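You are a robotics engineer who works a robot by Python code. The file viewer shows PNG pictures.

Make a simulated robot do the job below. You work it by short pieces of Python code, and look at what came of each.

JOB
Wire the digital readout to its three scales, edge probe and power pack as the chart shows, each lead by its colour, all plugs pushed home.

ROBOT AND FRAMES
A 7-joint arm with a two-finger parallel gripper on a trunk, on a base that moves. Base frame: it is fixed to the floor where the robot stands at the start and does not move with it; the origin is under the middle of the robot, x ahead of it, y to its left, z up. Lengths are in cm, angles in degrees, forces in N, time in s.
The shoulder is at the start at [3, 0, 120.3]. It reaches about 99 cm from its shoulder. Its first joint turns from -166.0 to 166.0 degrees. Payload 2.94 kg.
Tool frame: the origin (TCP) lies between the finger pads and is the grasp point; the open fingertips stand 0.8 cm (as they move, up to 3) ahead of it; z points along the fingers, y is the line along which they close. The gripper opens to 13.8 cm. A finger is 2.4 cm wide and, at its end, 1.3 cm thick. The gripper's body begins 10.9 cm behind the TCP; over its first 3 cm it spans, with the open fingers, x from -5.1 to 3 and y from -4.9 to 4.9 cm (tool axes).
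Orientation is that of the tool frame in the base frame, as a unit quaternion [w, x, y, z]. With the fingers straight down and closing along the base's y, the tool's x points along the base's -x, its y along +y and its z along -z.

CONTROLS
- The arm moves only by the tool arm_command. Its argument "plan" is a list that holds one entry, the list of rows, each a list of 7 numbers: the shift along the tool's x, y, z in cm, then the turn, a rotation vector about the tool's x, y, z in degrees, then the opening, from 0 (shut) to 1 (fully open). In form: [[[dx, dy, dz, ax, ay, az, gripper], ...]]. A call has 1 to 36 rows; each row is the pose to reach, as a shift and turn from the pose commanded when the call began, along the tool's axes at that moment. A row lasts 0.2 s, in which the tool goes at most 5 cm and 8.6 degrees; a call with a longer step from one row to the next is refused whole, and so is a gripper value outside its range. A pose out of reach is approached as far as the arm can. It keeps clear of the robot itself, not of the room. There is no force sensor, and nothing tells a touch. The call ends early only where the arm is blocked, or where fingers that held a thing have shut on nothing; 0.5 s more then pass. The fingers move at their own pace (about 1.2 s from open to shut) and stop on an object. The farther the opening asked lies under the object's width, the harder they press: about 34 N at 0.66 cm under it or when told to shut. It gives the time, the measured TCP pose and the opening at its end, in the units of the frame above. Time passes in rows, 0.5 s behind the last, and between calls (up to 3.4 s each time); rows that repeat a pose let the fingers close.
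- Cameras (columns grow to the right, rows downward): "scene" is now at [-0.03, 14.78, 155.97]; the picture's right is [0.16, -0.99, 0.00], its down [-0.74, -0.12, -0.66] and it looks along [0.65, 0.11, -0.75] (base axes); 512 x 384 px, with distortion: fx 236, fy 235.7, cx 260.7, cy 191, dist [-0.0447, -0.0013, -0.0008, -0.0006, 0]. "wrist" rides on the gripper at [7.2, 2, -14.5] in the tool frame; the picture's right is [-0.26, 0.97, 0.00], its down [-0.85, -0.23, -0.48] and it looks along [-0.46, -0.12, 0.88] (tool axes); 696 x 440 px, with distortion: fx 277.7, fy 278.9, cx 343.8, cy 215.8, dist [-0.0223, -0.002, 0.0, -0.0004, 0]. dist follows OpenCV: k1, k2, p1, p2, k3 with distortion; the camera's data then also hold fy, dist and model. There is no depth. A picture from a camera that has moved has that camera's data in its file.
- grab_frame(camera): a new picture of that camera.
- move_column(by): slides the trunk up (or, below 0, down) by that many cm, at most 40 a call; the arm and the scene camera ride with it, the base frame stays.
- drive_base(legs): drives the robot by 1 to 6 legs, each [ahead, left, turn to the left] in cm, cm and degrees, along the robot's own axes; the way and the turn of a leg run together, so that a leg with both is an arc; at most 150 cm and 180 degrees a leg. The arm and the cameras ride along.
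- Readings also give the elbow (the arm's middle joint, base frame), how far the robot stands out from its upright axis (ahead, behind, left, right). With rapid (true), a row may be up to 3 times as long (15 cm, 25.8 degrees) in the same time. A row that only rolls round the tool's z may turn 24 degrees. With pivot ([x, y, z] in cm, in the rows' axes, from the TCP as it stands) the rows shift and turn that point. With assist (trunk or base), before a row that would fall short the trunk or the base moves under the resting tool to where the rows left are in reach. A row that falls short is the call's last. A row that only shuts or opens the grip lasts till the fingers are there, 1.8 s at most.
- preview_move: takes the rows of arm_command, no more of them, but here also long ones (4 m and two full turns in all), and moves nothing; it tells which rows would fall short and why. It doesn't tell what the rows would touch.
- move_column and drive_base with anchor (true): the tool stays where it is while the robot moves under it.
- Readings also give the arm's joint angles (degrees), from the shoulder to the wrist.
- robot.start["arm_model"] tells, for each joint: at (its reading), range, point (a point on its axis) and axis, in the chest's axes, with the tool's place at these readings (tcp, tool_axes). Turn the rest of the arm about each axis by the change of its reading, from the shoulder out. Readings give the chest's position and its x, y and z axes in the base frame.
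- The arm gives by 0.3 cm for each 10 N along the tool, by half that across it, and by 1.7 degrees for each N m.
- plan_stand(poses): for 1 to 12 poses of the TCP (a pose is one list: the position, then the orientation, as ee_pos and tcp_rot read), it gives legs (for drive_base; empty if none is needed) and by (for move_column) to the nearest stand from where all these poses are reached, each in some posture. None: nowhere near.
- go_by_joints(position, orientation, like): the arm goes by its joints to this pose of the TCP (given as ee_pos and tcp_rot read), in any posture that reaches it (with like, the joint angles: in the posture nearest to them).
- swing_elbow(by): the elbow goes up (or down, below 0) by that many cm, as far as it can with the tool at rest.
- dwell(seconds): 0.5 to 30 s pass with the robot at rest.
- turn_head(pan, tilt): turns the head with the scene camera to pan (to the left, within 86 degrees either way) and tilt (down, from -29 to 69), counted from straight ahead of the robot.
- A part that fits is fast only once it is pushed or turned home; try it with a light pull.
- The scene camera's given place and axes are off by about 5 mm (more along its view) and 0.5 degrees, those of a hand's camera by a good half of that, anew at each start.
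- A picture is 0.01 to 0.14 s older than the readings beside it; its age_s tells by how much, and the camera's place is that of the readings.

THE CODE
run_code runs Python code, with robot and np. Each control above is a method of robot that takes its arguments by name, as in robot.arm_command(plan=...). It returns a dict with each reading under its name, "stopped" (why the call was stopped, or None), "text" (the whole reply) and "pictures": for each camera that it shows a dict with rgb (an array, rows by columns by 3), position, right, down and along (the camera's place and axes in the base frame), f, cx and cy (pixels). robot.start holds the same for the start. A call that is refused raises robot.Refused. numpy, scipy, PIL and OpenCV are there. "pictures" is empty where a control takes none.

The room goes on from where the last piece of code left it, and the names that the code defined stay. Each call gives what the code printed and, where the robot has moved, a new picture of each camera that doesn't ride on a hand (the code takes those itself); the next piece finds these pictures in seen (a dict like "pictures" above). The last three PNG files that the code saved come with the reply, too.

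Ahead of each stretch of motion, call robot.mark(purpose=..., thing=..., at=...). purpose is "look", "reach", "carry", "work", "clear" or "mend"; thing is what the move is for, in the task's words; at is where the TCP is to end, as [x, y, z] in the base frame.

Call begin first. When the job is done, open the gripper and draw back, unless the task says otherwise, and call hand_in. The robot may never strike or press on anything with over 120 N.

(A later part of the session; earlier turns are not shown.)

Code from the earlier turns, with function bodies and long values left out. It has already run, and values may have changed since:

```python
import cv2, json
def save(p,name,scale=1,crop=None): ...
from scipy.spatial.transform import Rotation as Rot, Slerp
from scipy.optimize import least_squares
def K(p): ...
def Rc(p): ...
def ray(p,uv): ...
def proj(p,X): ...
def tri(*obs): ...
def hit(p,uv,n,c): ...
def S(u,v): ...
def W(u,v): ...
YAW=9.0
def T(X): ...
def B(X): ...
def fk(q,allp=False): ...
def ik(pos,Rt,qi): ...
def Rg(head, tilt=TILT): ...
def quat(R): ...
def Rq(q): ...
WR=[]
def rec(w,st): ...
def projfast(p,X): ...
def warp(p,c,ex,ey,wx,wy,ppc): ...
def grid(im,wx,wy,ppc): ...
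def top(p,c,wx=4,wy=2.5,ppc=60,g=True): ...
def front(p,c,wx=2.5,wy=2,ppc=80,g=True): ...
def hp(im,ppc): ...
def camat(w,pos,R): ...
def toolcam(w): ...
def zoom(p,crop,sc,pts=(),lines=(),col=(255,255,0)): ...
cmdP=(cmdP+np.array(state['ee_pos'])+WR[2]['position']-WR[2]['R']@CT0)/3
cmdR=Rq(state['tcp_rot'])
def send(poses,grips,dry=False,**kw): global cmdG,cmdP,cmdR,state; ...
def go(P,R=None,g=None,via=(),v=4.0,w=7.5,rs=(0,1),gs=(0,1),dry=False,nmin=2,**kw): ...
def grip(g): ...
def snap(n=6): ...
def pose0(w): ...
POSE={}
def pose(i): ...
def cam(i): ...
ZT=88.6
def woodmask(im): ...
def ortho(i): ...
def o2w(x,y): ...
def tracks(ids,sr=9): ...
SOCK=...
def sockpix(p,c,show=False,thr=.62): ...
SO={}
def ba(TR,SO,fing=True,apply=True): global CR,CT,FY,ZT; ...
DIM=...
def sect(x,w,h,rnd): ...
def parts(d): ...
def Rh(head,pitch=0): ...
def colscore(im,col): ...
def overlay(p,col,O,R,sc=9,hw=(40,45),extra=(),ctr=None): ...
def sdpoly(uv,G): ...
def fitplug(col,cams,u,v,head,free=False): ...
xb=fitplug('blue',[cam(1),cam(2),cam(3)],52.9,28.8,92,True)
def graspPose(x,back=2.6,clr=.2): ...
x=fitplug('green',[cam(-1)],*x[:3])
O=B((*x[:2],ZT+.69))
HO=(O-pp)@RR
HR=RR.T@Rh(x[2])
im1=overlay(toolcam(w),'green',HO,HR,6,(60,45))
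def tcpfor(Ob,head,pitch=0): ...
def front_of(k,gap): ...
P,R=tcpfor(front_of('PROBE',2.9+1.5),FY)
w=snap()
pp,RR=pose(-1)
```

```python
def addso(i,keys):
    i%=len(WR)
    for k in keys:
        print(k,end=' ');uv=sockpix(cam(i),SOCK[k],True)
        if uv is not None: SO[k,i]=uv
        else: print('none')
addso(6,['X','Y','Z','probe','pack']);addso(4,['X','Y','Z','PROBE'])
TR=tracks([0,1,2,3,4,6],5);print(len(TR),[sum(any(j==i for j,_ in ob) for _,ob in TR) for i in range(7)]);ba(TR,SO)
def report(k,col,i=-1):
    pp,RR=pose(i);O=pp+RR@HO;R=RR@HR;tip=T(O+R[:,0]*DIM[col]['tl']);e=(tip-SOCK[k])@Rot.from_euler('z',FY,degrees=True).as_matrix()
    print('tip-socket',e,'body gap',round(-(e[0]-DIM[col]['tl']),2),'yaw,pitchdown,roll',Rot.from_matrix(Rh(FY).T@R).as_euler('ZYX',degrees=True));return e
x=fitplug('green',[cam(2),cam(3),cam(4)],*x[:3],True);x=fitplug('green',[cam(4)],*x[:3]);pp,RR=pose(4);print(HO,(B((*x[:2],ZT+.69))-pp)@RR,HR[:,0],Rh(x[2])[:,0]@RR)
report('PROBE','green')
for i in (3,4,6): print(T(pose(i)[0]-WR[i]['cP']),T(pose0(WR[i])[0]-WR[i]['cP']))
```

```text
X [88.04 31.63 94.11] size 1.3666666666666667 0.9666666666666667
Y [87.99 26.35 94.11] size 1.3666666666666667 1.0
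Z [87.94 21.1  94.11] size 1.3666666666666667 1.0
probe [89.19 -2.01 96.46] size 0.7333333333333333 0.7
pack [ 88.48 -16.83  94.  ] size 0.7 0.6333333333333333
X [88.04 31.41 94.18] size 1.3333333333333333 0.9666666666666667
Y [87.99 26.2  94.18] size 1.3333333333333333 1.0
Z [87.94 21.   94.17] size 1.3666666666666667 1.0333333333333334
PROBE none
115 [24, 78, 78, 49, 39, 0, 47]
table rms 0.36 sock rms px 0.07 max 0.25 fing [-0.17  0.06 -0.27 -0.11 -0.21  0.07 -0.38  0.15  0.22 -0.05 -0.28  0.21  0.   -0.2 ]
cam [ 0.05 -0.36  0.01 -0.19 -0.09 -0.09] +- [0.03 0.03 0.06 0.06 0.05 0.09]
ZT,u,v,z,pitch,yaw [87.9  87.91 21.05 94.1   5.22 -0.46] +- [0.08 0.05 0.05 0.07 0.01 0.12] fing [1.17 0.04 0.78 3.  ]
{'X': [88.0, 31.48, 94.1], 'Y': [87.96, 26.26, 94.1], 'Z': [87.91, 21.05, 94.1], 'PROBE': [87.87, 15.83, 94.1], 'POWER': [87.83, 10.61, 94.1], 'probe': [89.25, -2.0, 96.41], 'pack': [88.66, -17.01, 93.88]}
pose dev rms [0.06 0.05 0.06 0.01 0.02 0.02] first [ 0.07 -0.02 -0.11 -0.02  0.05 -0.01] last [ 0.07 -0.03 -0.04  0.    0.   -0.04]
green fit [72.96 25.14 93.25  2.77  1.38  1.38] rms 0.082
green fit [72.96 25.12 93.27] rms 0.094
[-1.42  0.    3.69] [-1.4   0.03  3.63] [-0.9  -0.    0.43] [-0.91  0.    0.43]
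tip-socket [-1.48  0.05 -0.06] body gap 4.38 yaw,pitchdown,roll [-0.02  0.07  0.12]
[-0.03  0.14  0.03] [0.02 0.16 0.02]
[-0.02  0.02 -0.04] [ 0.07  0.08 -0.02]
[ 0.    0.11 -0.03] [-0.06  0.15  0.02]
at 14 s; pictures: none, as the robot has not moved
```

```python
HO=np.array([-1.43,0,3.64])
def loc(i,ref,keys=(),sr=6):
    i%=len(WR);P0,R0=pose0(WR[i]);X=[];U=[];Sg=[]
    for _,ob in tracks(list(ref)+[i],sr):
        d=dict(ob)
        if i in d:
            hs=[hit(cam(j),uv,[0,0,1],ZT) for j,uv in ob if j!=i];wt=[np.linalg.norm(h-cam(j)['position'])**-3 for h,j in zip(hs,[j for j,_ in ob if j!=i])]
            X.append(np.average(hs,0,wt));U.append(d[i]);Sg.append(.7)
    n=len(X)
    for k in keys:
        uv=sockpix(cam(i),SOCK[k])
        if uv is not None: X.append(B(SOCK[k]));U.append(uv);Sg.append(.2)
    if not X: print('no features');return
    X,U,Sg=map(np.array,(X,U,Sg))
    ps=lambda x:(P0+x[:3],Rot.from_rotvec(x[3:],degrees=True).as_matrix()@R0)
    def f(x):
        r=((projfast(camat(WR[i],*ps(x)),X)-U)/Sg[:,None]).ravel();return np.r_[np.sign(r)*np.sqrt(3*np.log1p(r**2/3)),x[:3]/.1,x[3:]/.05]
    r=least_squares(f,np.zeros(6));POSE[i]=ps(r.x);print('loc',i,n,len(X)-n,'rms',r.fun.std().round(2),'dev',r.x,'true-cmd',T(POSE[i][0]-WR[i]['cP']))
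AX=lambda:Rh(FY)[:,0]
robot.mark(purpose='work',thing='green lead into PROBE',at=list(cmdP+4.5*AX()))
go(cmdP+2.2*AX()+B((0,-.04,.01)),v=.6);w=snap();loc(-1,[6],['X','Y']);report('PROBE','green')
def view(col,k=None,i=-1,sc=6,hw=(60,60)):
    pp,RR=pose(i);return overlay(cam(i),col,pp+RR@HO,RR@HR,sc,hw,extra=[B(SOCK[k])] if k else [])
save(view('green','PROBE'),'a.png')
```

```text
6 rows t 15.2 tcp(bench) [82.92 15.79 96.88] err [0.08 0.02 0.06] rot err [ 0.02  0.19 -0.05] gw 1.41 q [-27.5, 28.3, -20.1, 98.1, 15.3, 30.8, -8.2]
snap 7
loc 7 49 2 rms 0.53 dev [-0.05  0.14 -0.07  0.05  0.02 -0.  ] true-cmd [0.01 0.09 0.03]
tip-socket [ 0.71 -0.03  0.04] body gap 2.19 yaw,pitchdown,roll [-0.14  0.24  0.02]
at 15 s; pictures: scene, a.png
```

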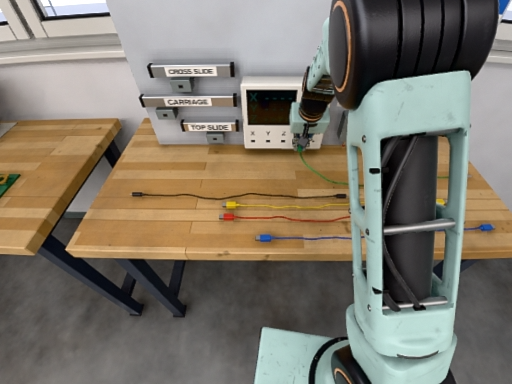

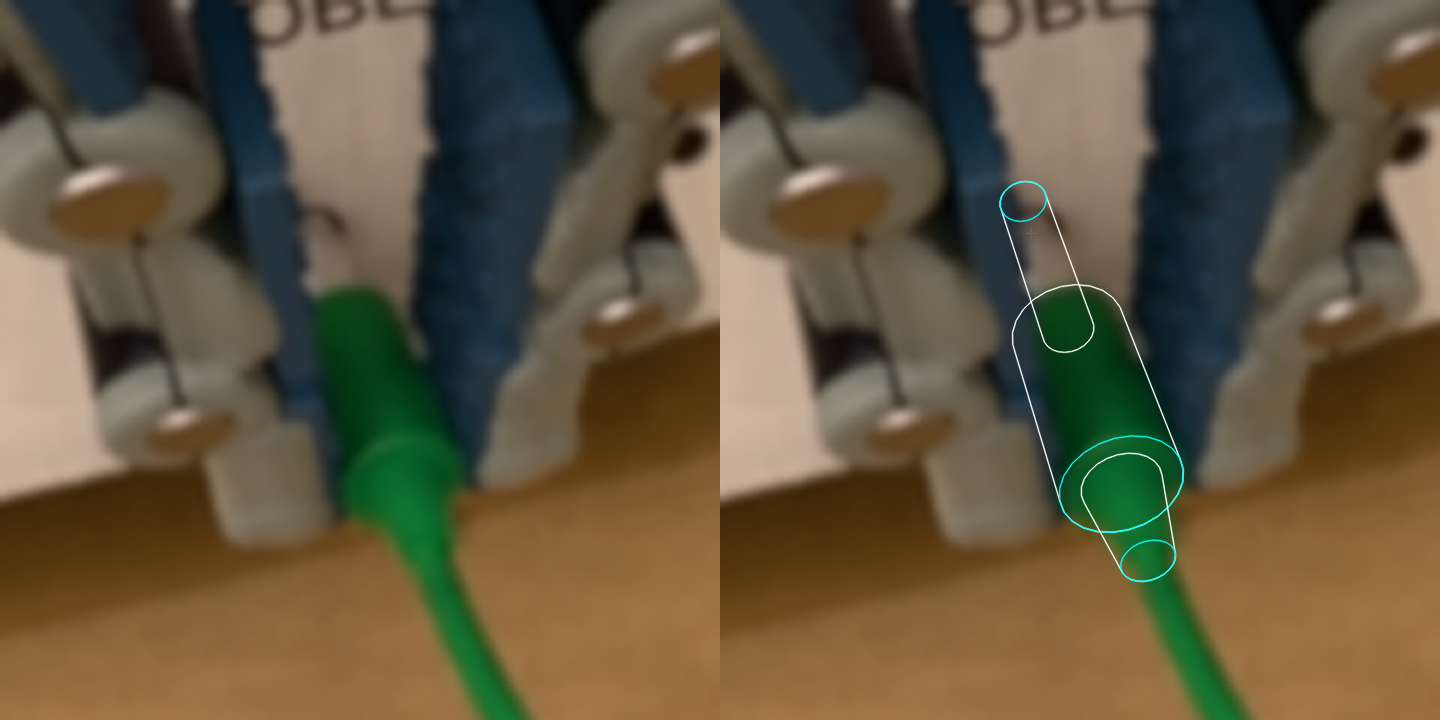

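```python
go(cmdP+(2.19+.4)*AX(),v=.5);w=snap();loc(-1,[6],['X','Y']);report('PROBE','green')
save(view('green','PROBE'),'a.png');save(w['rgb'][::-1,::-1],'b.png',2)
```

```text
8 rows t 17.1 tcp(bench) [85.   15.8  96.79] err [-0.43  0.04 -0.03] rot err [0.02 0.77 0.17] gw 1.41 q [-26.2, 31.8, -19.5, 92.3, 15.7, 33.8, -8.2]
snap 8
loc 8 35 2 rms 0.51 dev [ 0.05  0.05 -0.    0.04  0.   -0.06] true-cmd [-0.41  0.07 -0.05]
tip-socket [ 2.85 -0.04 -0.1 ] body gap 0.05 yaw,pitchdown,roll [-0.05  0.82  0.09]
at 17 s; pictures: scene, a.png, b.png
```

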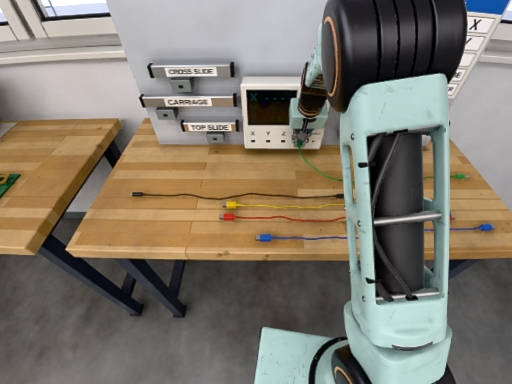

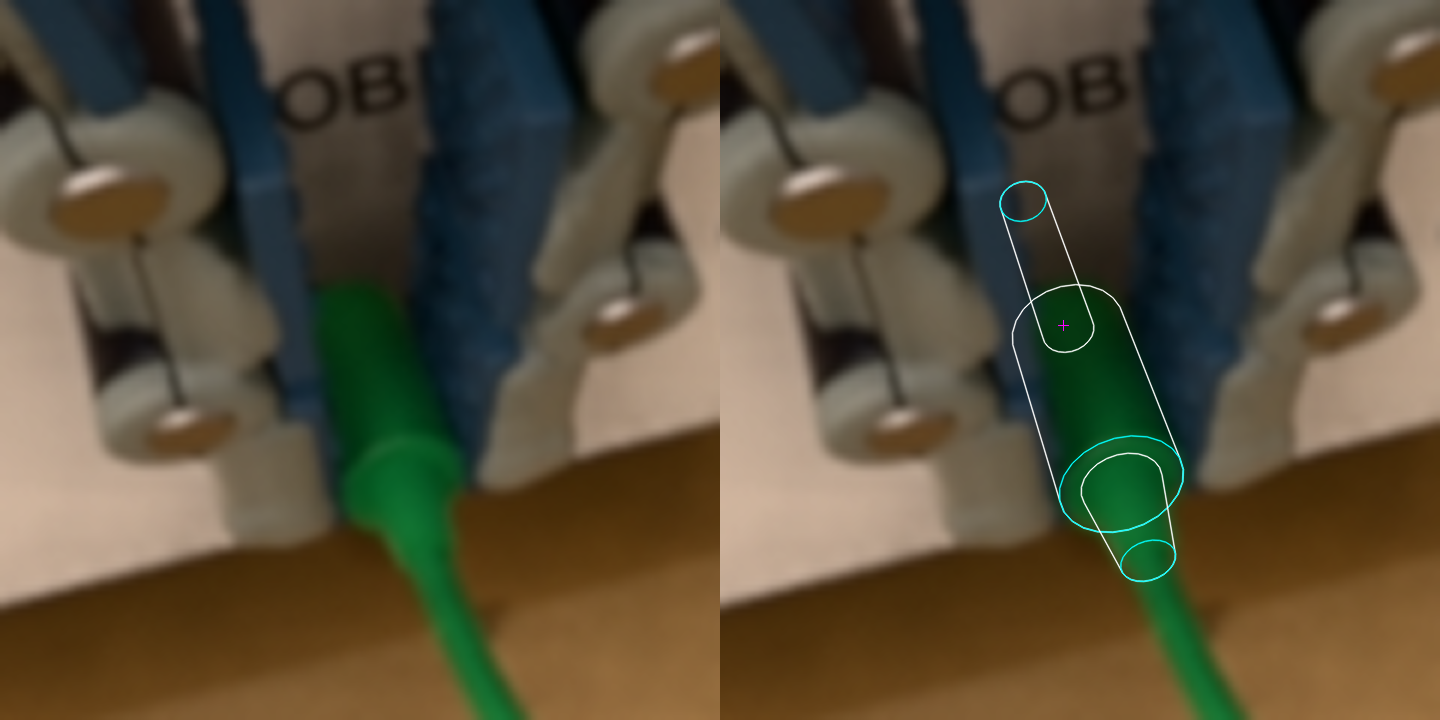

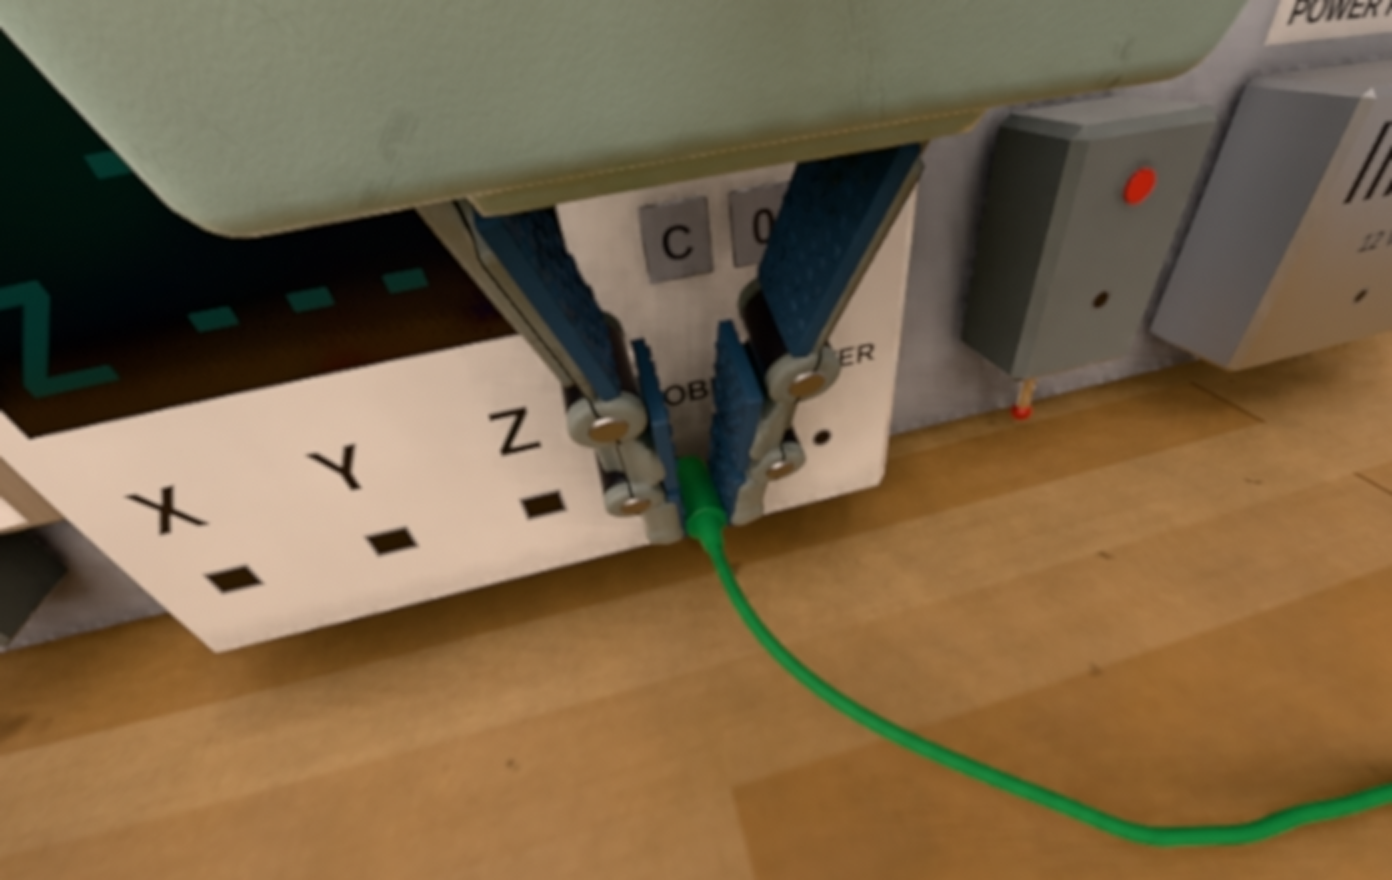

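```python
go(cmdP-.52*AX(),v=.3);w=snap();loc(-1,[8],['X','Y','Z','POWER']);report('PROBE','green')
loc(8,[6],['X','Y','Z','POWER']);report('PROBE','green',8)
save(np.vstack([view('green','PROBE',8,8,(45,35)),view('green','PROBE',-1,8,(45,35))]),'a.png')
```

```text
3 rows t 17.8 tcp(bench) [84.98 15.8  96.79] err [ 0.07  0.04 -0.03] rot err [0.1  0.04 0.09] gw 1.41 q [-26.3, 31.2, -19.5, 93.4, 15.7, 32.5, -8.3]
snap 9
loc 9 65 4 rms 0.44 dev [ 0.03  0.09 -0.05 -0.05  0.02  0.04] true-cmd [ 0.13  0.08 -0.06]
tip-socket [ 2.91 -0.03 -0.04] body gap -0.01 yaw,pitchdown,roll [-0.09  0.12  0.03]
loc 8 36 4 rms 0.5 dev [ 0.05  0.05 -0.    0.02  0.   -0.06] true-cmd [-0.41  0.08 -0.05]
tip-socket [ 2.85 -0.04 -0.11] body gap 0.05 yaw,pitchdown,roll [-0.05  0.82  0.08]
at 18 s; pictures: scene, a.png
```

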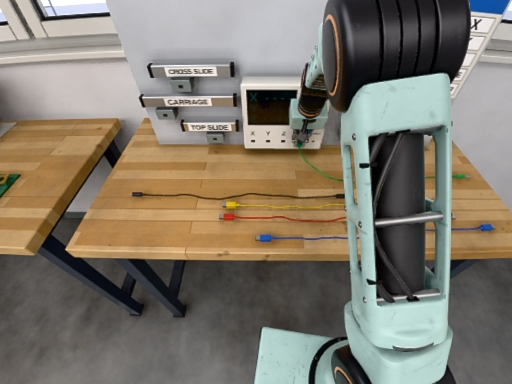

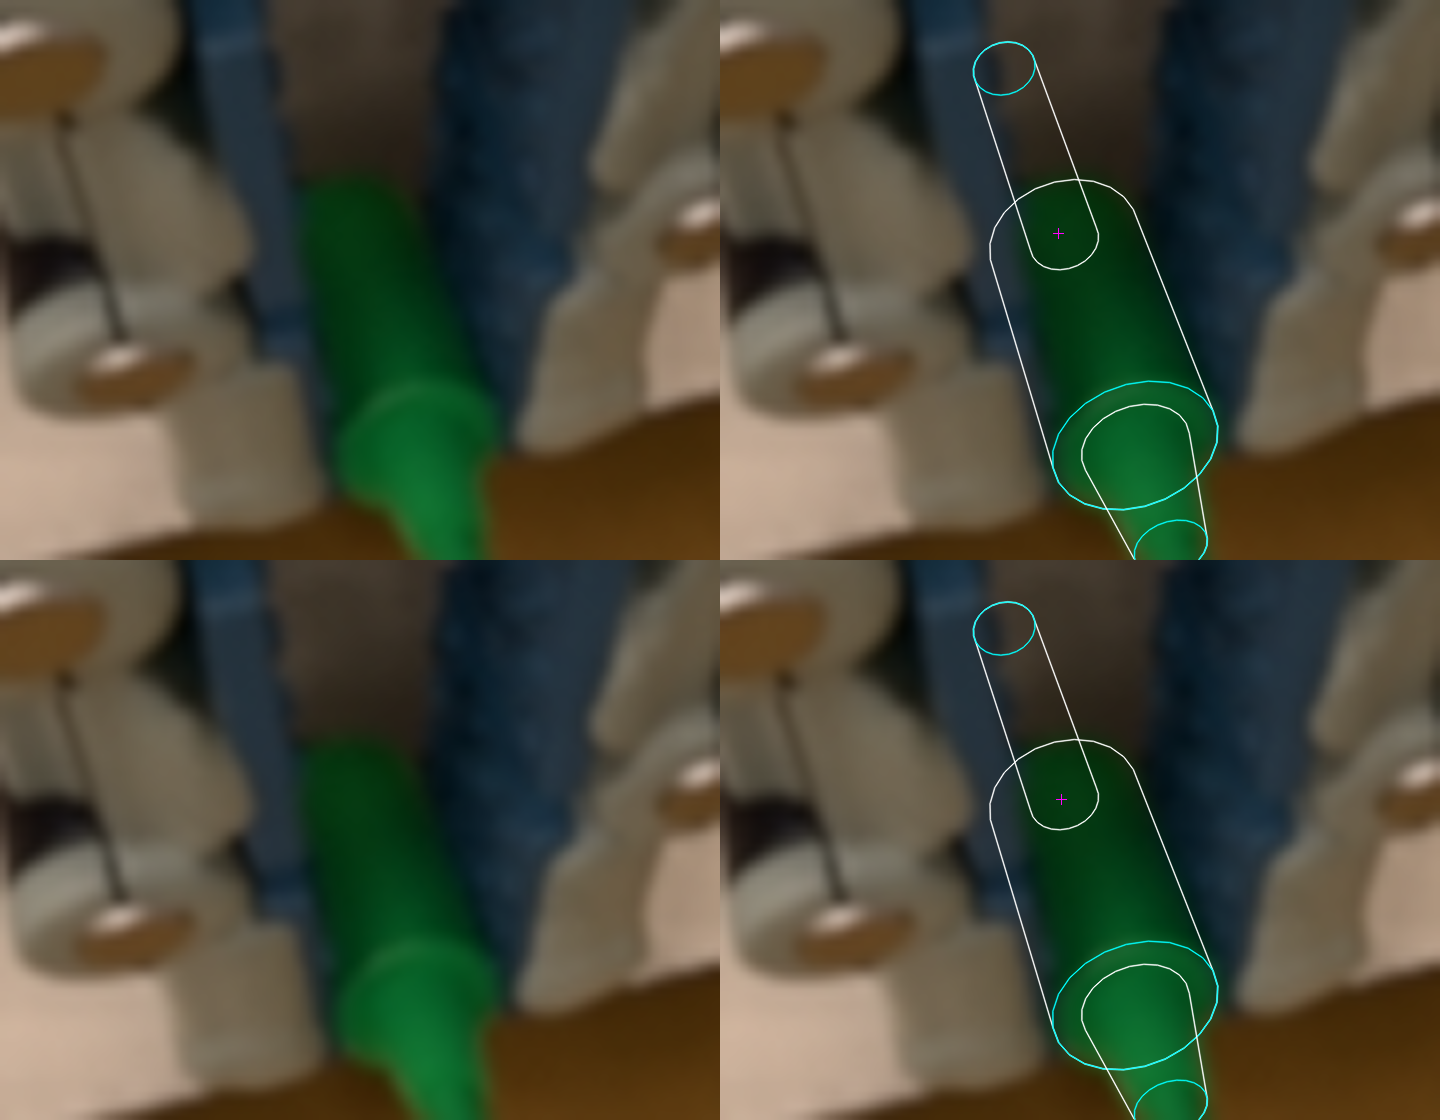

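```python
xk=fitplug('black',[cam(1),cam(2)],67.6,2.7,-90)
def release_to(x,thing,g=3.2,h=6,zvia=None,gopen=3.2):
    up=cmdP-3.5*cmdR[:,2]
    robot.mark(purpose='clear',thing='plug just seated',at=list(up));grip(gopen/13.8);snap()
    P,R=graspPose(x);robot.mark(purpose='reach',thing=thing,at=list(P))
    Pu=P+[0,0,h];v1=cmdP-7*cmdR[:,2]-B((1.5,0,0));v2=Pu+[0,0,6]
    if zvia: v2[2]=zvia
    go(Pu,R,g/13.8,via=[v1,v2],rs=(.2,.97),gs=(.3,1));return snap()
w=release_to(xk,'black lead',g=2.4)
loc(10,[9],['X','Y','Z','POWER']);loc(-1,[1,2,6])
xk=fitplug('black',[cam(-1)],*xk[:3]);fitplug('black',[cam(2),cam(-1)],*xk[:3],True)
save(np.vstack([overlay(cam(10),'green',B(SOCK['PROBE']),Rh(FY),8,(45,35)),overlay(cam(-1),'black',B((*xk[:2],ZT+.58)),Rh(xk[2]),8,(45,35))]),'a.png');save(w['rgb'][::-1,::-1],'b.png',2)
save(top(cam(-1),(*xk[:2],ZT+.25),8,6,60),'c.png')
```

```text
black fit [ 67.65   2.46 -90.89] rms 0.152
1 rows t 18.6 tcp(bench) [84.82 15.97 96.82] err [-0.09  0.21  0.  ] rot err [ 0.06 -0.07  0.2 ] gw 3.16 q [-26.5, 31.0, -19.5, 93.5, 15.6, 32.4, -8.1]
snap 10
17 rows t 22.5 tcp(bench) [67.63  5.42 97.27] err [-0.06  0.16 -0.07] rot err [0.13 0.13 0.  ] gw 2.35 q [-55.3, 32.6, -55.0, 105.1, 1.7, 53.8, 86.3]
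snap 11
loc 10 71 3 rms 0.57 dev [ 0.12  0.1  -0.    0.04 -0.02 -0.01] true-cmd [0.05 0.21 0.06]
loc 11 27 0 rms 0.48 dev [ 0.07  0.08  0.04  0.01 -0.03 -0.04] true-cmd [ 0.11  0.18 -0.02]
black fit [ 67.56   2.45 -91.11] rms 0.1
black fit [ 67.57   2.55 -90.91   2.23   1.11   1.15] rms 0.105
at 22 s; pictures: scene, a.png, b.png, c.png
```

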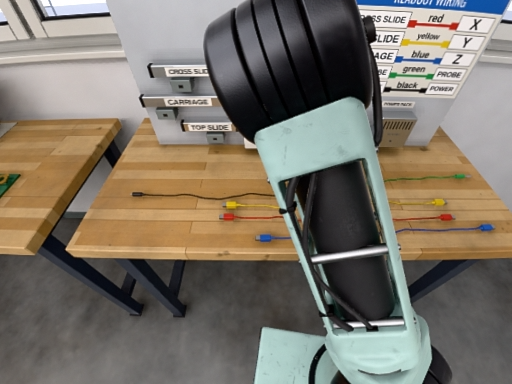

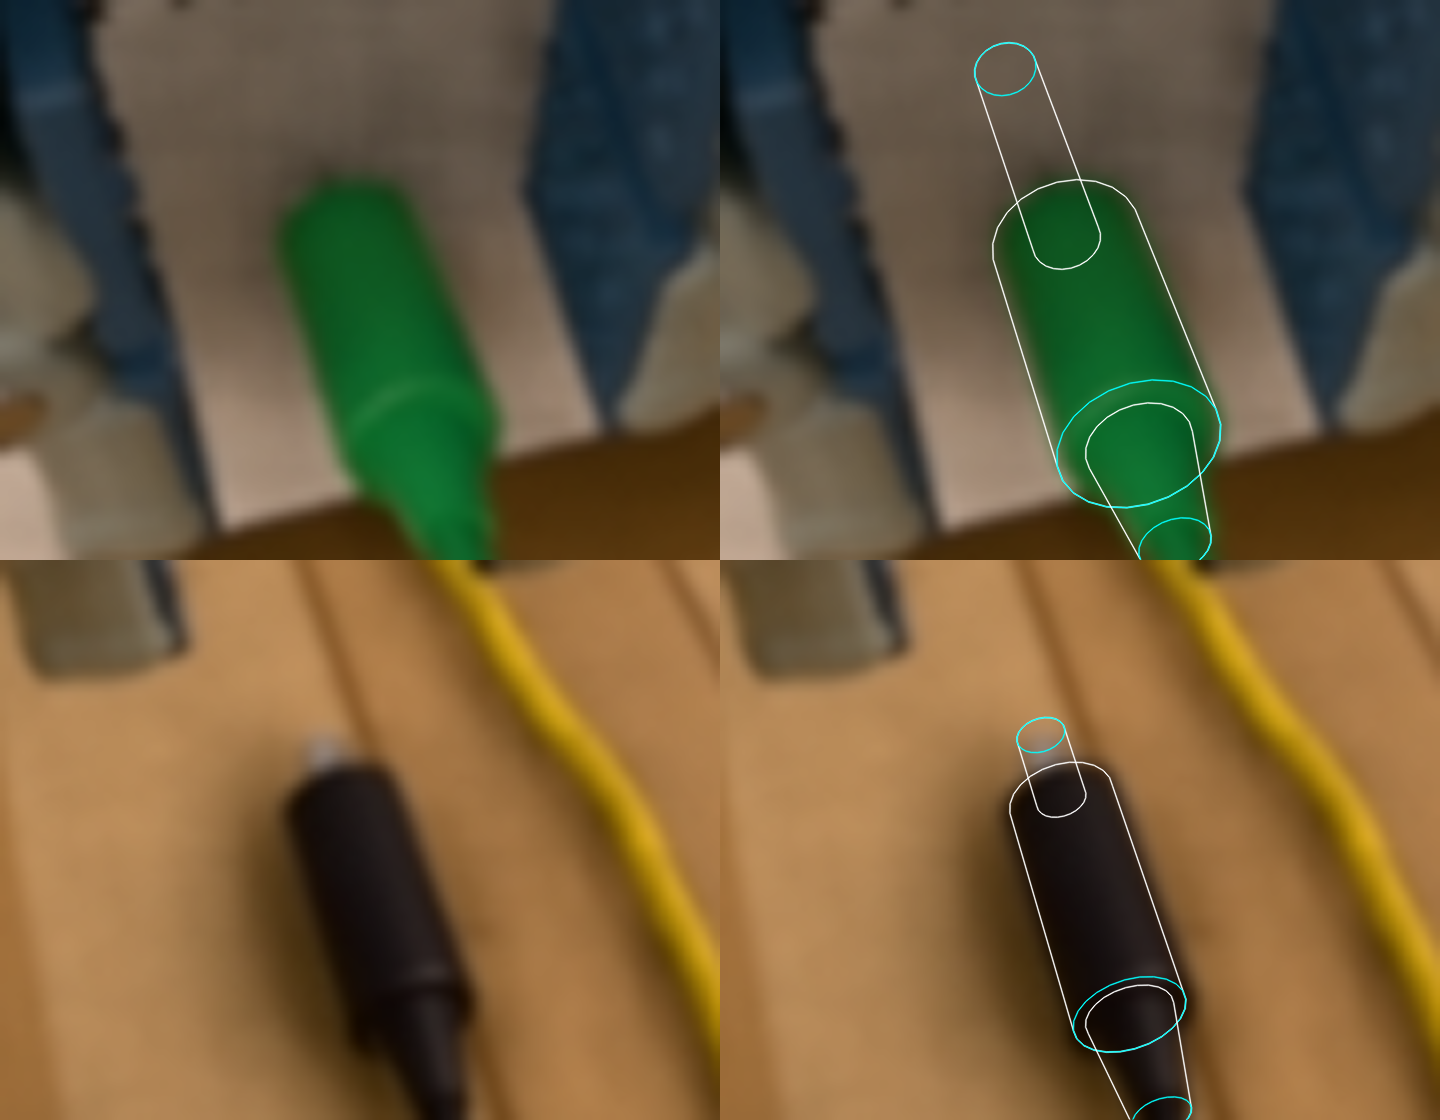

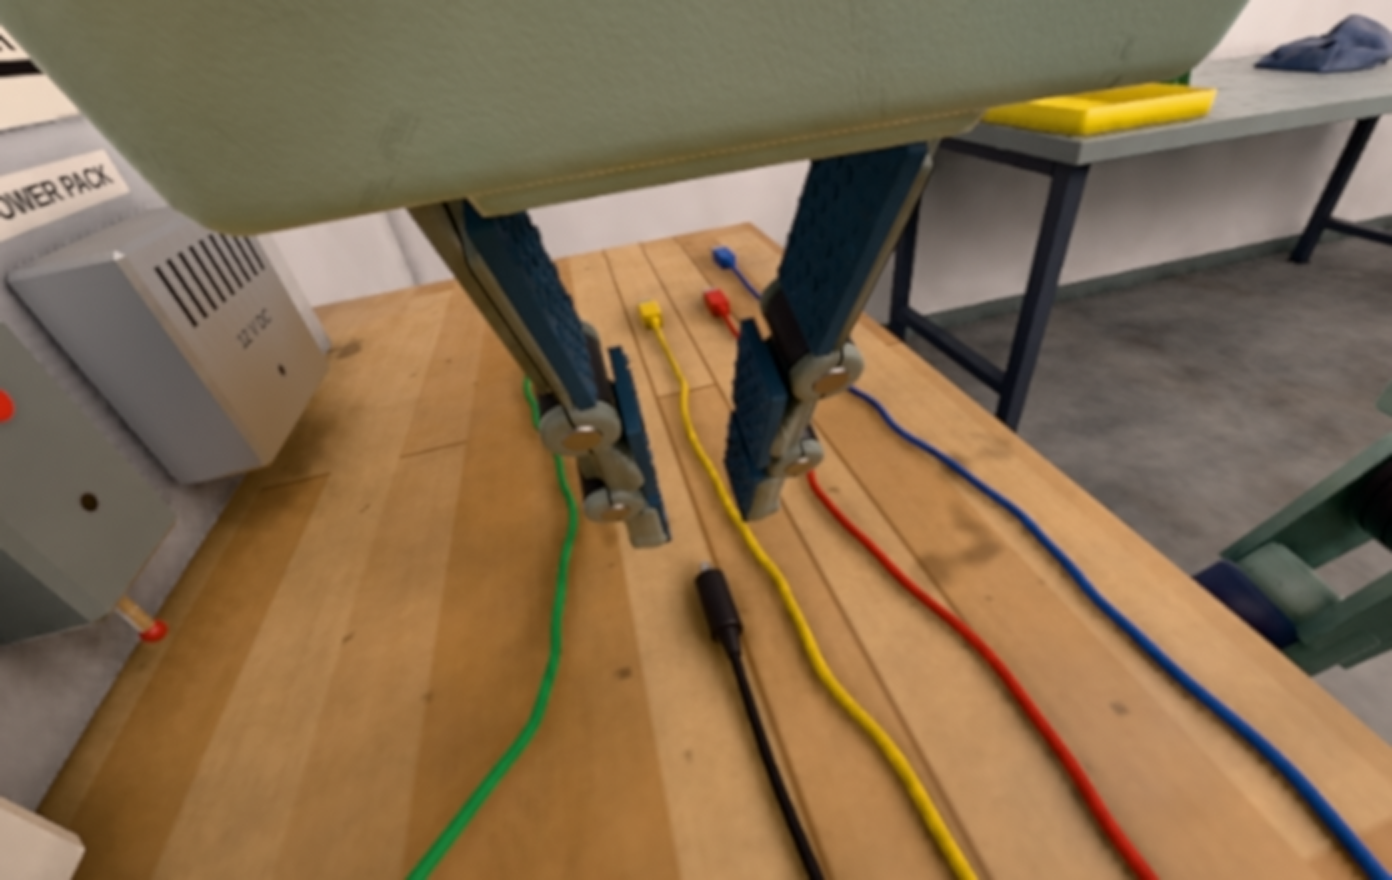

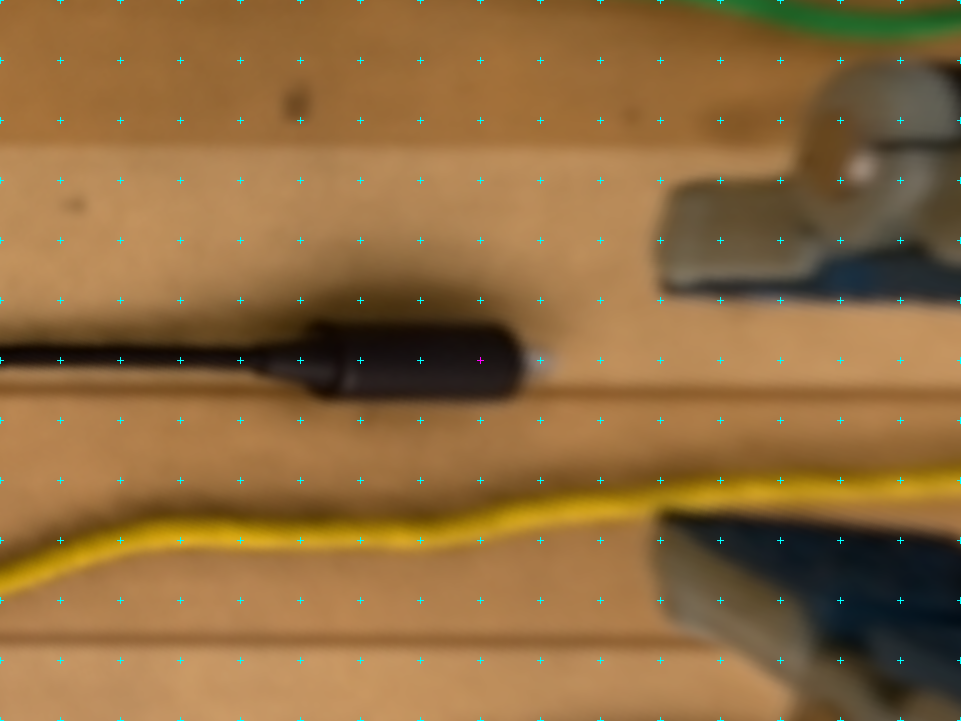

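```python
DIM['black'].update(W=1.2,H=1.2,tl=.9)
def parts(d): return [np.r_[sect(0,d['W'],d['H'],d['rnd']),sect(-d['L'],d['W'],d['H'],d['rnd'])],np.r_[sect(-d['L'],d['sr'],d['sr'],True),sect(-d['L']-1.1,d['sr']*.64,d['sr']*.64,True)],np.r_[sect(0,d['tw'],d['th'],d['rnd']),sect(d['tl'],d['tw'],d['th'],d['rnd'])]]
for c in DIM: DIM[c]['sr']=.9
DIM['black']['sr']=.75
addso(11,['probe','pack']);addso(9,['X','Y','Z','POWER','probe','pack'])
TR=tracks([0,1,2,3,4,6,9,11],5);ba(TR,SO)
xk=fitplug('black',[cam(-1)],*xk[:3])
def inhand(col,x,i=-1):
    global HO,HR
    O=B((*x[:2],ZT+DIM[col]['H']/2));pp,RR=pose(i);HO=(O-pp)@RR;HR=RR.T@Rh(x[2])
    print('plug in tool',HO,HR[:,0],'yaw off',np.degrees(HR[1,0]).round(1),'corner h',((pp+RR@[1.2,0,3.02])[2]-ZT).round(2))
    HO[1]=0;a=HR[:,0].copy();a[1]=0;a/=np.linalg.norm(a);HR=np.c_[a,[0,1,0],np.cross(a,[0,1,0])]
P,R=graspPose(xk,clr=.17);P=P-B((.03,.1,0));go(P,R,v=2.5);w=snap();loc(-1,[11],['probe','pack'])
xk=fitplug('black',[cam(-1)],*xk[:3]);inhand('black',xk)
save(overlay(cam(-1),'black',B((*xk[:2],ZT+.6)),Rh(xk[2]),6,(60,50)),'a.png')
```

```text
probe [89.25 -1.95 96.43] size 0.7333333333333333 0.7333333333333333
pack [ 88.66 -16.94  93.95] size 0.7666666666666667 0.6333333333333333
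X [88.  31.5 94.1] size 1.4 0.9666666666666667
Y [87.96 26.26 94.1 ] size 1.3666666666666667 0.9666666666666667
Z [87.91 21.03 94.1 ] size 1.4 0.9666666666666667
POWER [87.83 10.61 94.11] size 0.7 0.6666666666666666
probe [89.25 -2.02 96.4 ] size 0.7333333333333333 0.7
pack [ 88.66 -17.02  93.86] size 0.7333333333333333 0.6666666666666666
table rms 0.38 sock rms px 0.08 max 0.23 fing [-0.2   0.13 -0.3  -0.07 -0.33  0.04 -0.44  0.13  0.13 -0.03 -0.35  0.2  -0.05 -0.23]
cam [ 0.04 -0.33 -0.02 -0.14 -0.03 -0.04] +- [0.03 0.02 0.05 0.04 0.04 0.07]
ZT,u,v,z,pitch,yaw [87.93 87.85 21.   94.14  5.21 -0.47] +- [0.06 0.04 0.04 0.06 0.01 0.09] fing [1.17 0.05 0.77 3.01]
{'X': [87.94, 31.42, 94.14], 'Y': [87.9, 26.21, 94.14], 'Z': [87.85, 21.0, 94.14], 'PROBE': [87.81, 15.79, 94.14], 'POWER': [87.77, 10.58, 94.14], 'probe': [89.18, -2.02, 96.44], 'pack': [88.58, -17.02, 93.91]}
pose dev rms [0.06 0.06 0.05 0.02 0.02 0.03] first [ 0.07 -0.01 -0.08 -0.01  0.04 -0.  ] last [ 0.04  0.01  0.04  0.02 -0.03 -0.07]
black fit [ 67.53   2.49 -91.06] rms 0.092
4 rows t 23.6 tcp(bench) [67.67  5.2  91.37] err [0.12 0.02 0.03] rot err [0.22 0.2  0.15] gw 2.35 q [-52.1, 38.0, -50.9, 108.1, 5.2, 46.0, 86.3]
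snap 12
loc 12 36 1 rms 0.49 dev [ 0.01 -0.03 -0.   -0.01  0.   -0.01] true-cmd [ 0.12  0.04 -0.  ]
black fit [ 67.55   2.53 -91.08] rms 0.37
plug in tool [-1.26 -0.05  3.68] [-0.91 -0.    0.42] yaw off -0.0 corner h 0.17
at 24 s; pictures: scene, a.png
```

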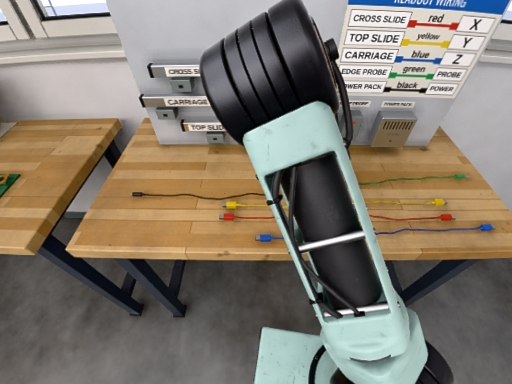

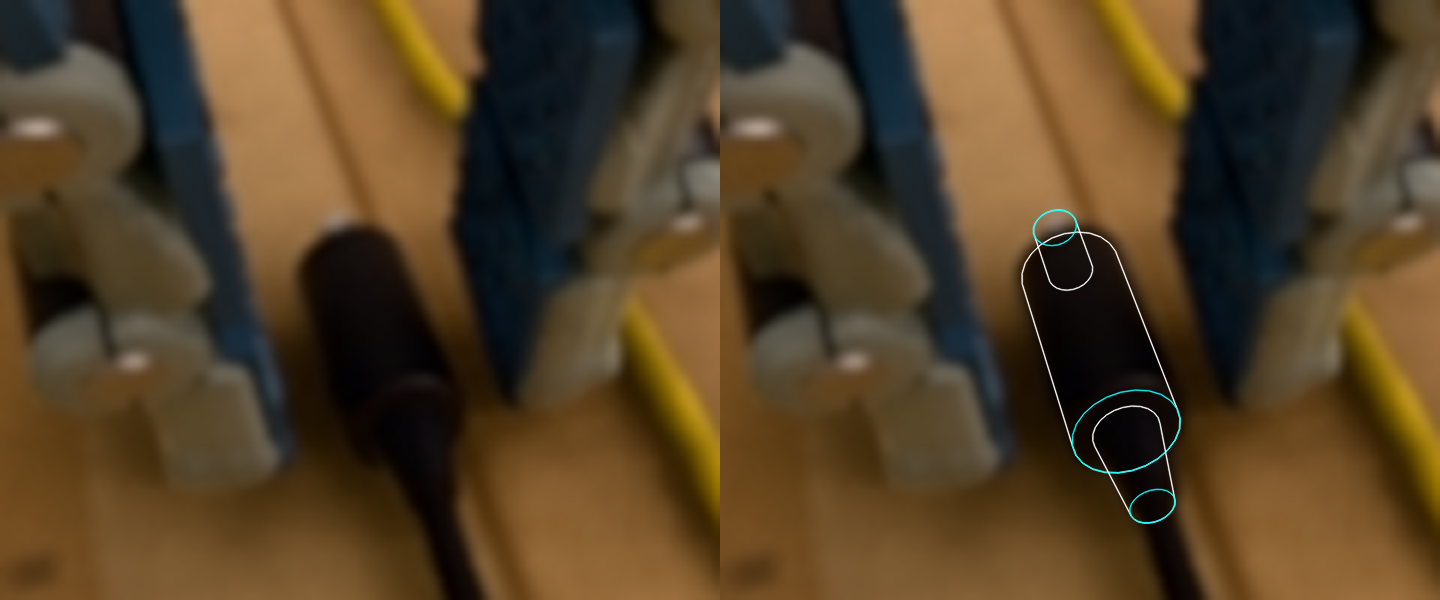

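```python
xk[1]=2.44;inhand('black',xk)
def carry(col,k,via=None,gap=1.2,rs=(.1,.95),v=3.5):
    grip(0.0);snap();i0=len(WR)-1
    P,R=tcpfor(front_of(k,DIM[col]['tl']+gap),FY);P=P-B((0,.08,0));robot.mark(purpose='carry',thing=col+' lead',at=list(P))
    go(P,R,via=[cmdP+[0,0,6],*([B(a) for a in via] if via else []),P-B((5,0,-.5))],rs=rs,v=v);w=snap();return i0
i0=carry('black','pack');loc(-1,[2,11,9]);addso(-1,['probe','POWER']);report('pack','black')
save(np.vstack([view('black',None,i0,8,(45,35)),view('black','pack',-1,8,(45,40))]),'a.png');save(WR[-1]['rgb'][::-1,::-1],'b.png',2)
```

```text
plug in tool [-1.34 -0.05  3.72] [-0.91 -0.    0.42] yaw off -0.0 corner h 0.17
1 rows t 24.4 tcp(bench) [67.67  5.2  91.38] err [0.12 0.02 0.04] rot err [0.11 0.14 0.25] gw 1.42 q [-52.1, 38.0, -50.9, 108.1, 5.2, 46.0, 86.3]
snap 13
17 rows t 28.3 tcp(bench) [ 83.73 -16.84  96.7 ] err [ 0.03  0.22 -0.03] rot err [-0.24  0.14  0.1 ] gw 1.42 q [21.1, 40.6, -0.7, 75.0, 17.9, 44.2, -40.9]
snap 14
loc 14 23 0 rms 0.48 dev [ 0.02  0.09 -0.09 -0.02 -0.   -0.  ] true-cmd [ 0.08  0.25 -0.07]
probe [89.18 -1.99 96.41] size 0.7 0.7
POWER none
tip-socket [-1.14  0.16 -0.09] body gap 2.04 yaw,pitchdown,roll [ 0.03  0.24 -0.23]
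at 28 s; pictures: scene, a.png, b.png
```

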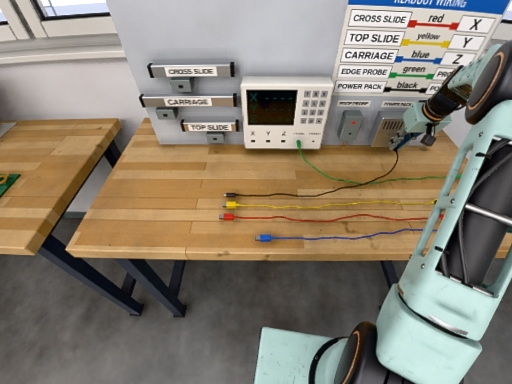

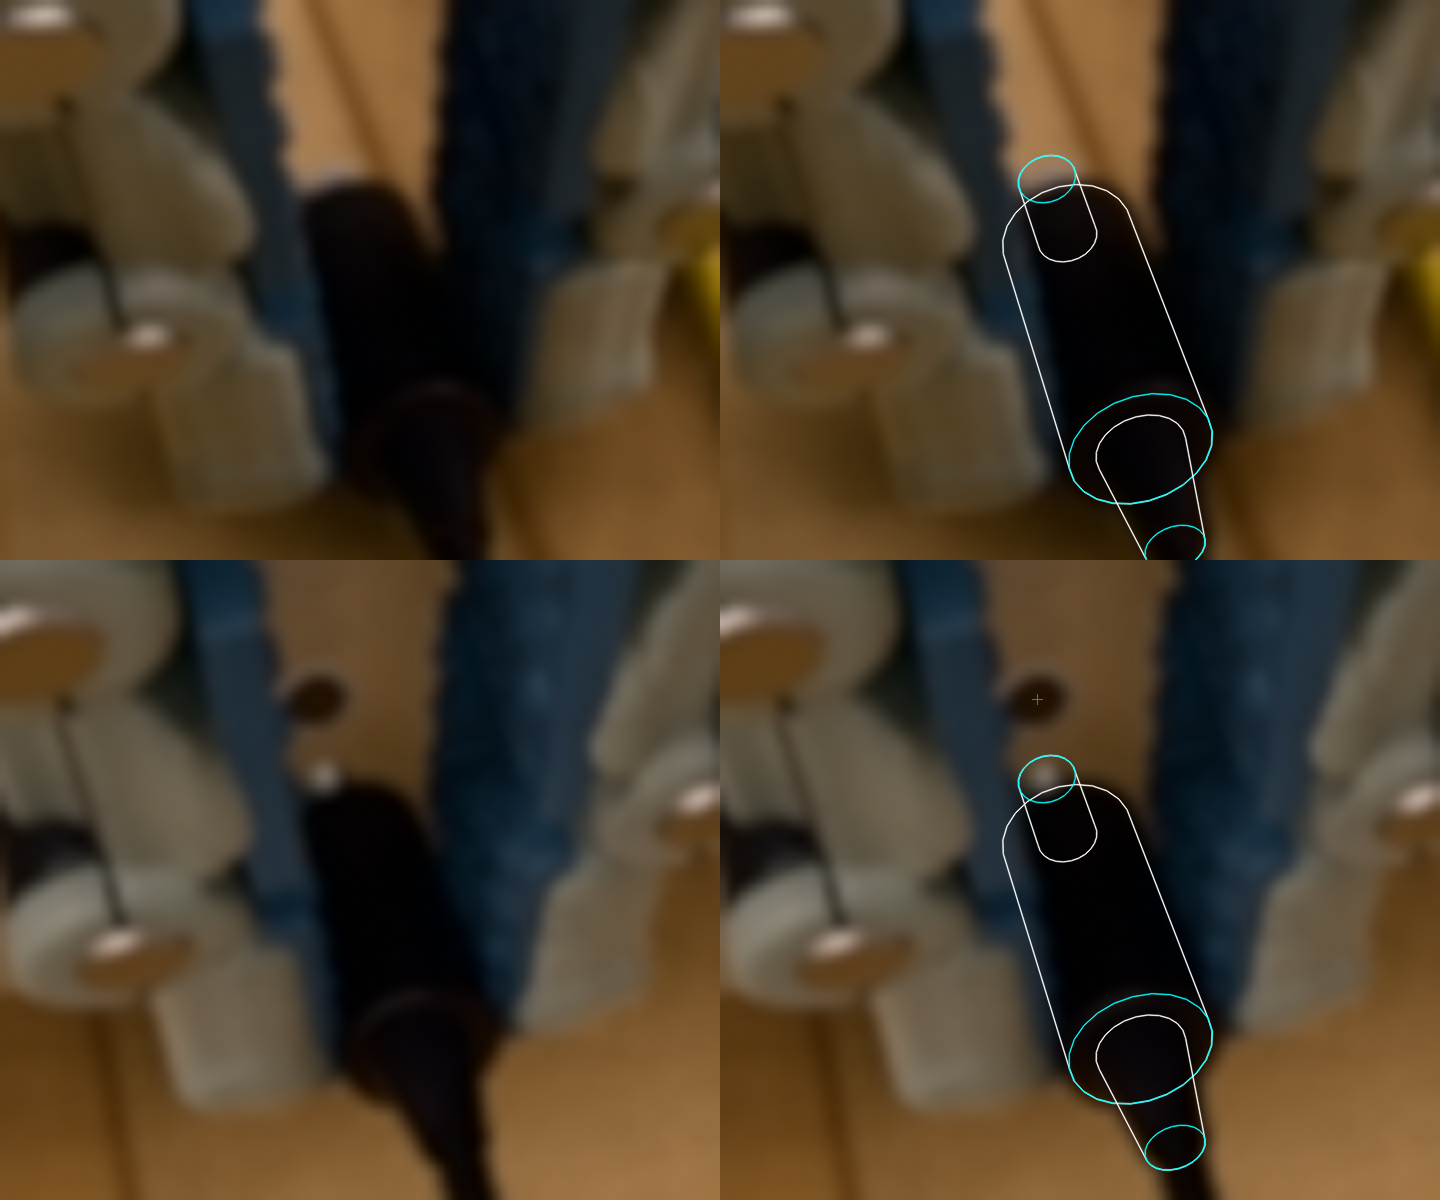

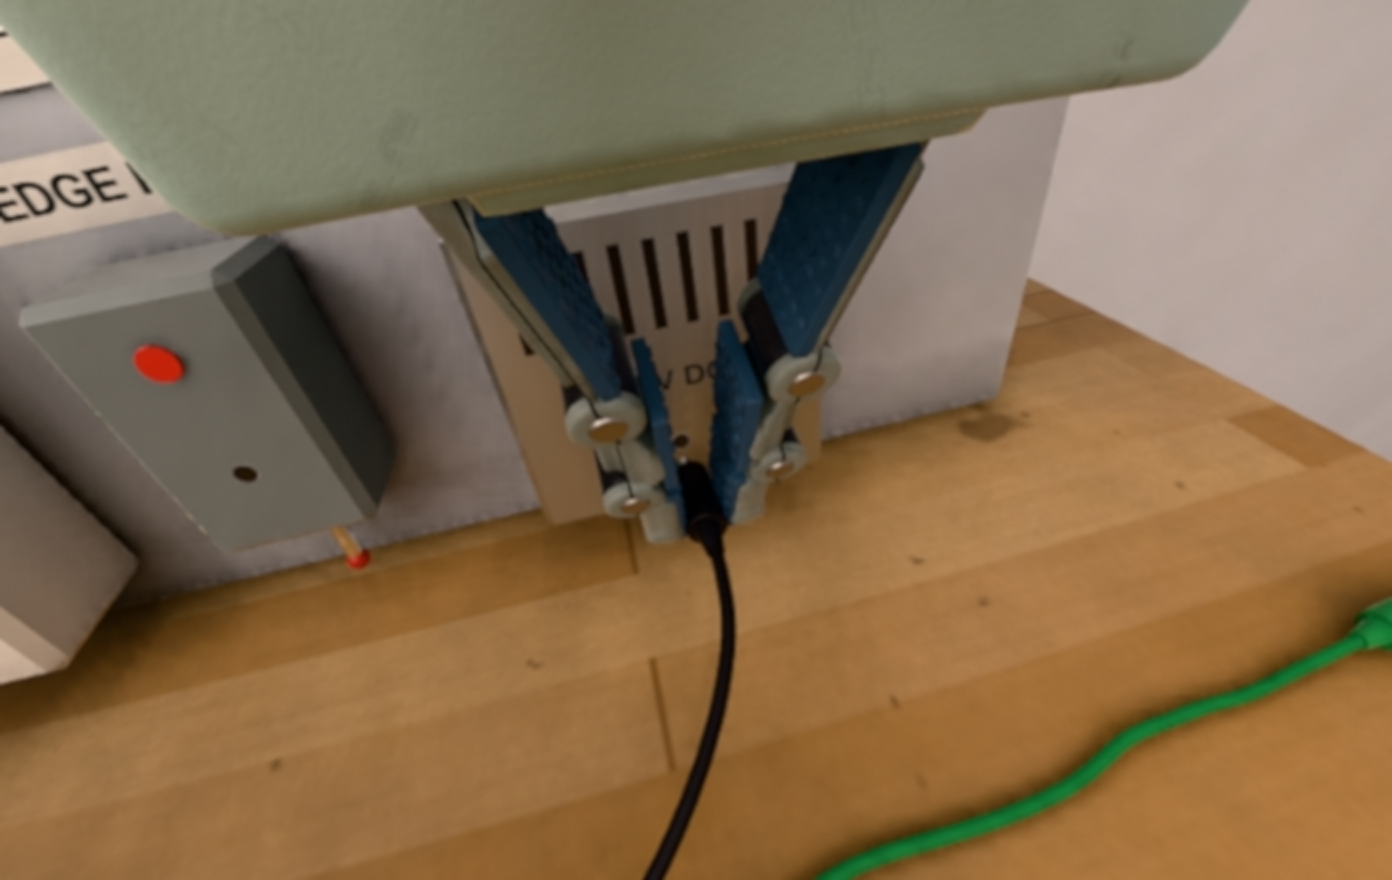

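```python
DIM['black'].update(W=1.36,H=1.38,L=2.75,sr=.85);HO=np.array([-1.38,0,3.63])
snap();loc(-1,[2,11,9],['probe']);e=report('pack','black')
def enter(col,k,e,depth=.45,ref=None,keys=()):
    i=len(WR)-1
    robot.mark(purpose='work',thing=col+' lead into its socket',at=list(cmdP+(DIM[col]['tl']-e[0])*AX()))
    c=Rh(FY)@np.array([0,-e[1],-e[2]])
    go(cmdP+c+(depth-e[0])*AX(),via=[cmdP+c+.3*AX(),cmdP+c+.6*AX()],v=.5);snap();loc(-1,[i],keys);return report(k,col)
im=view('black','pack',-1,8,(45,40))
e=enter('black','pack',e,keys=['probe'])
save(np.vstack([im,view('black','pack',-1,8,(45,40))]),'a.png')
```

```text
snap 15
loc 15 22 1 rms 0.48 dev [ 0.01  0.05 -0.06  0.    0.01 -0.02] true-cmd [ 0.06  0.22 -0.04]
tip-socket [-1.16  0.13  0.03] body gap 2.06 yaw,pitchdown,roll [ 0.01  0.25 -0.21]
6 rows t 29.6 tcp(bench) [ 85.13 -17.18  96.67] err [-0.18  0.03 -0.02] rot err [-0.02  0.13  0.15] gw 1.42 q [20.5, 43.2, -0.9, 70.4, 17.6, 46.1, -39.7]
snap 16
loc 16 48 1 rms 0.55 dev [ 0.02  0.07  0.01  0.03  0.02 -0.11] true-cmd [-0.09  0.1  -0.  ]
tip-socket [ 0.31 -0.11  0.04] body gap 0.59 yaw,pitchdown,roll [ 0.04  0.25 -0.04]
at 30 s; pictures: scene, a.png
```

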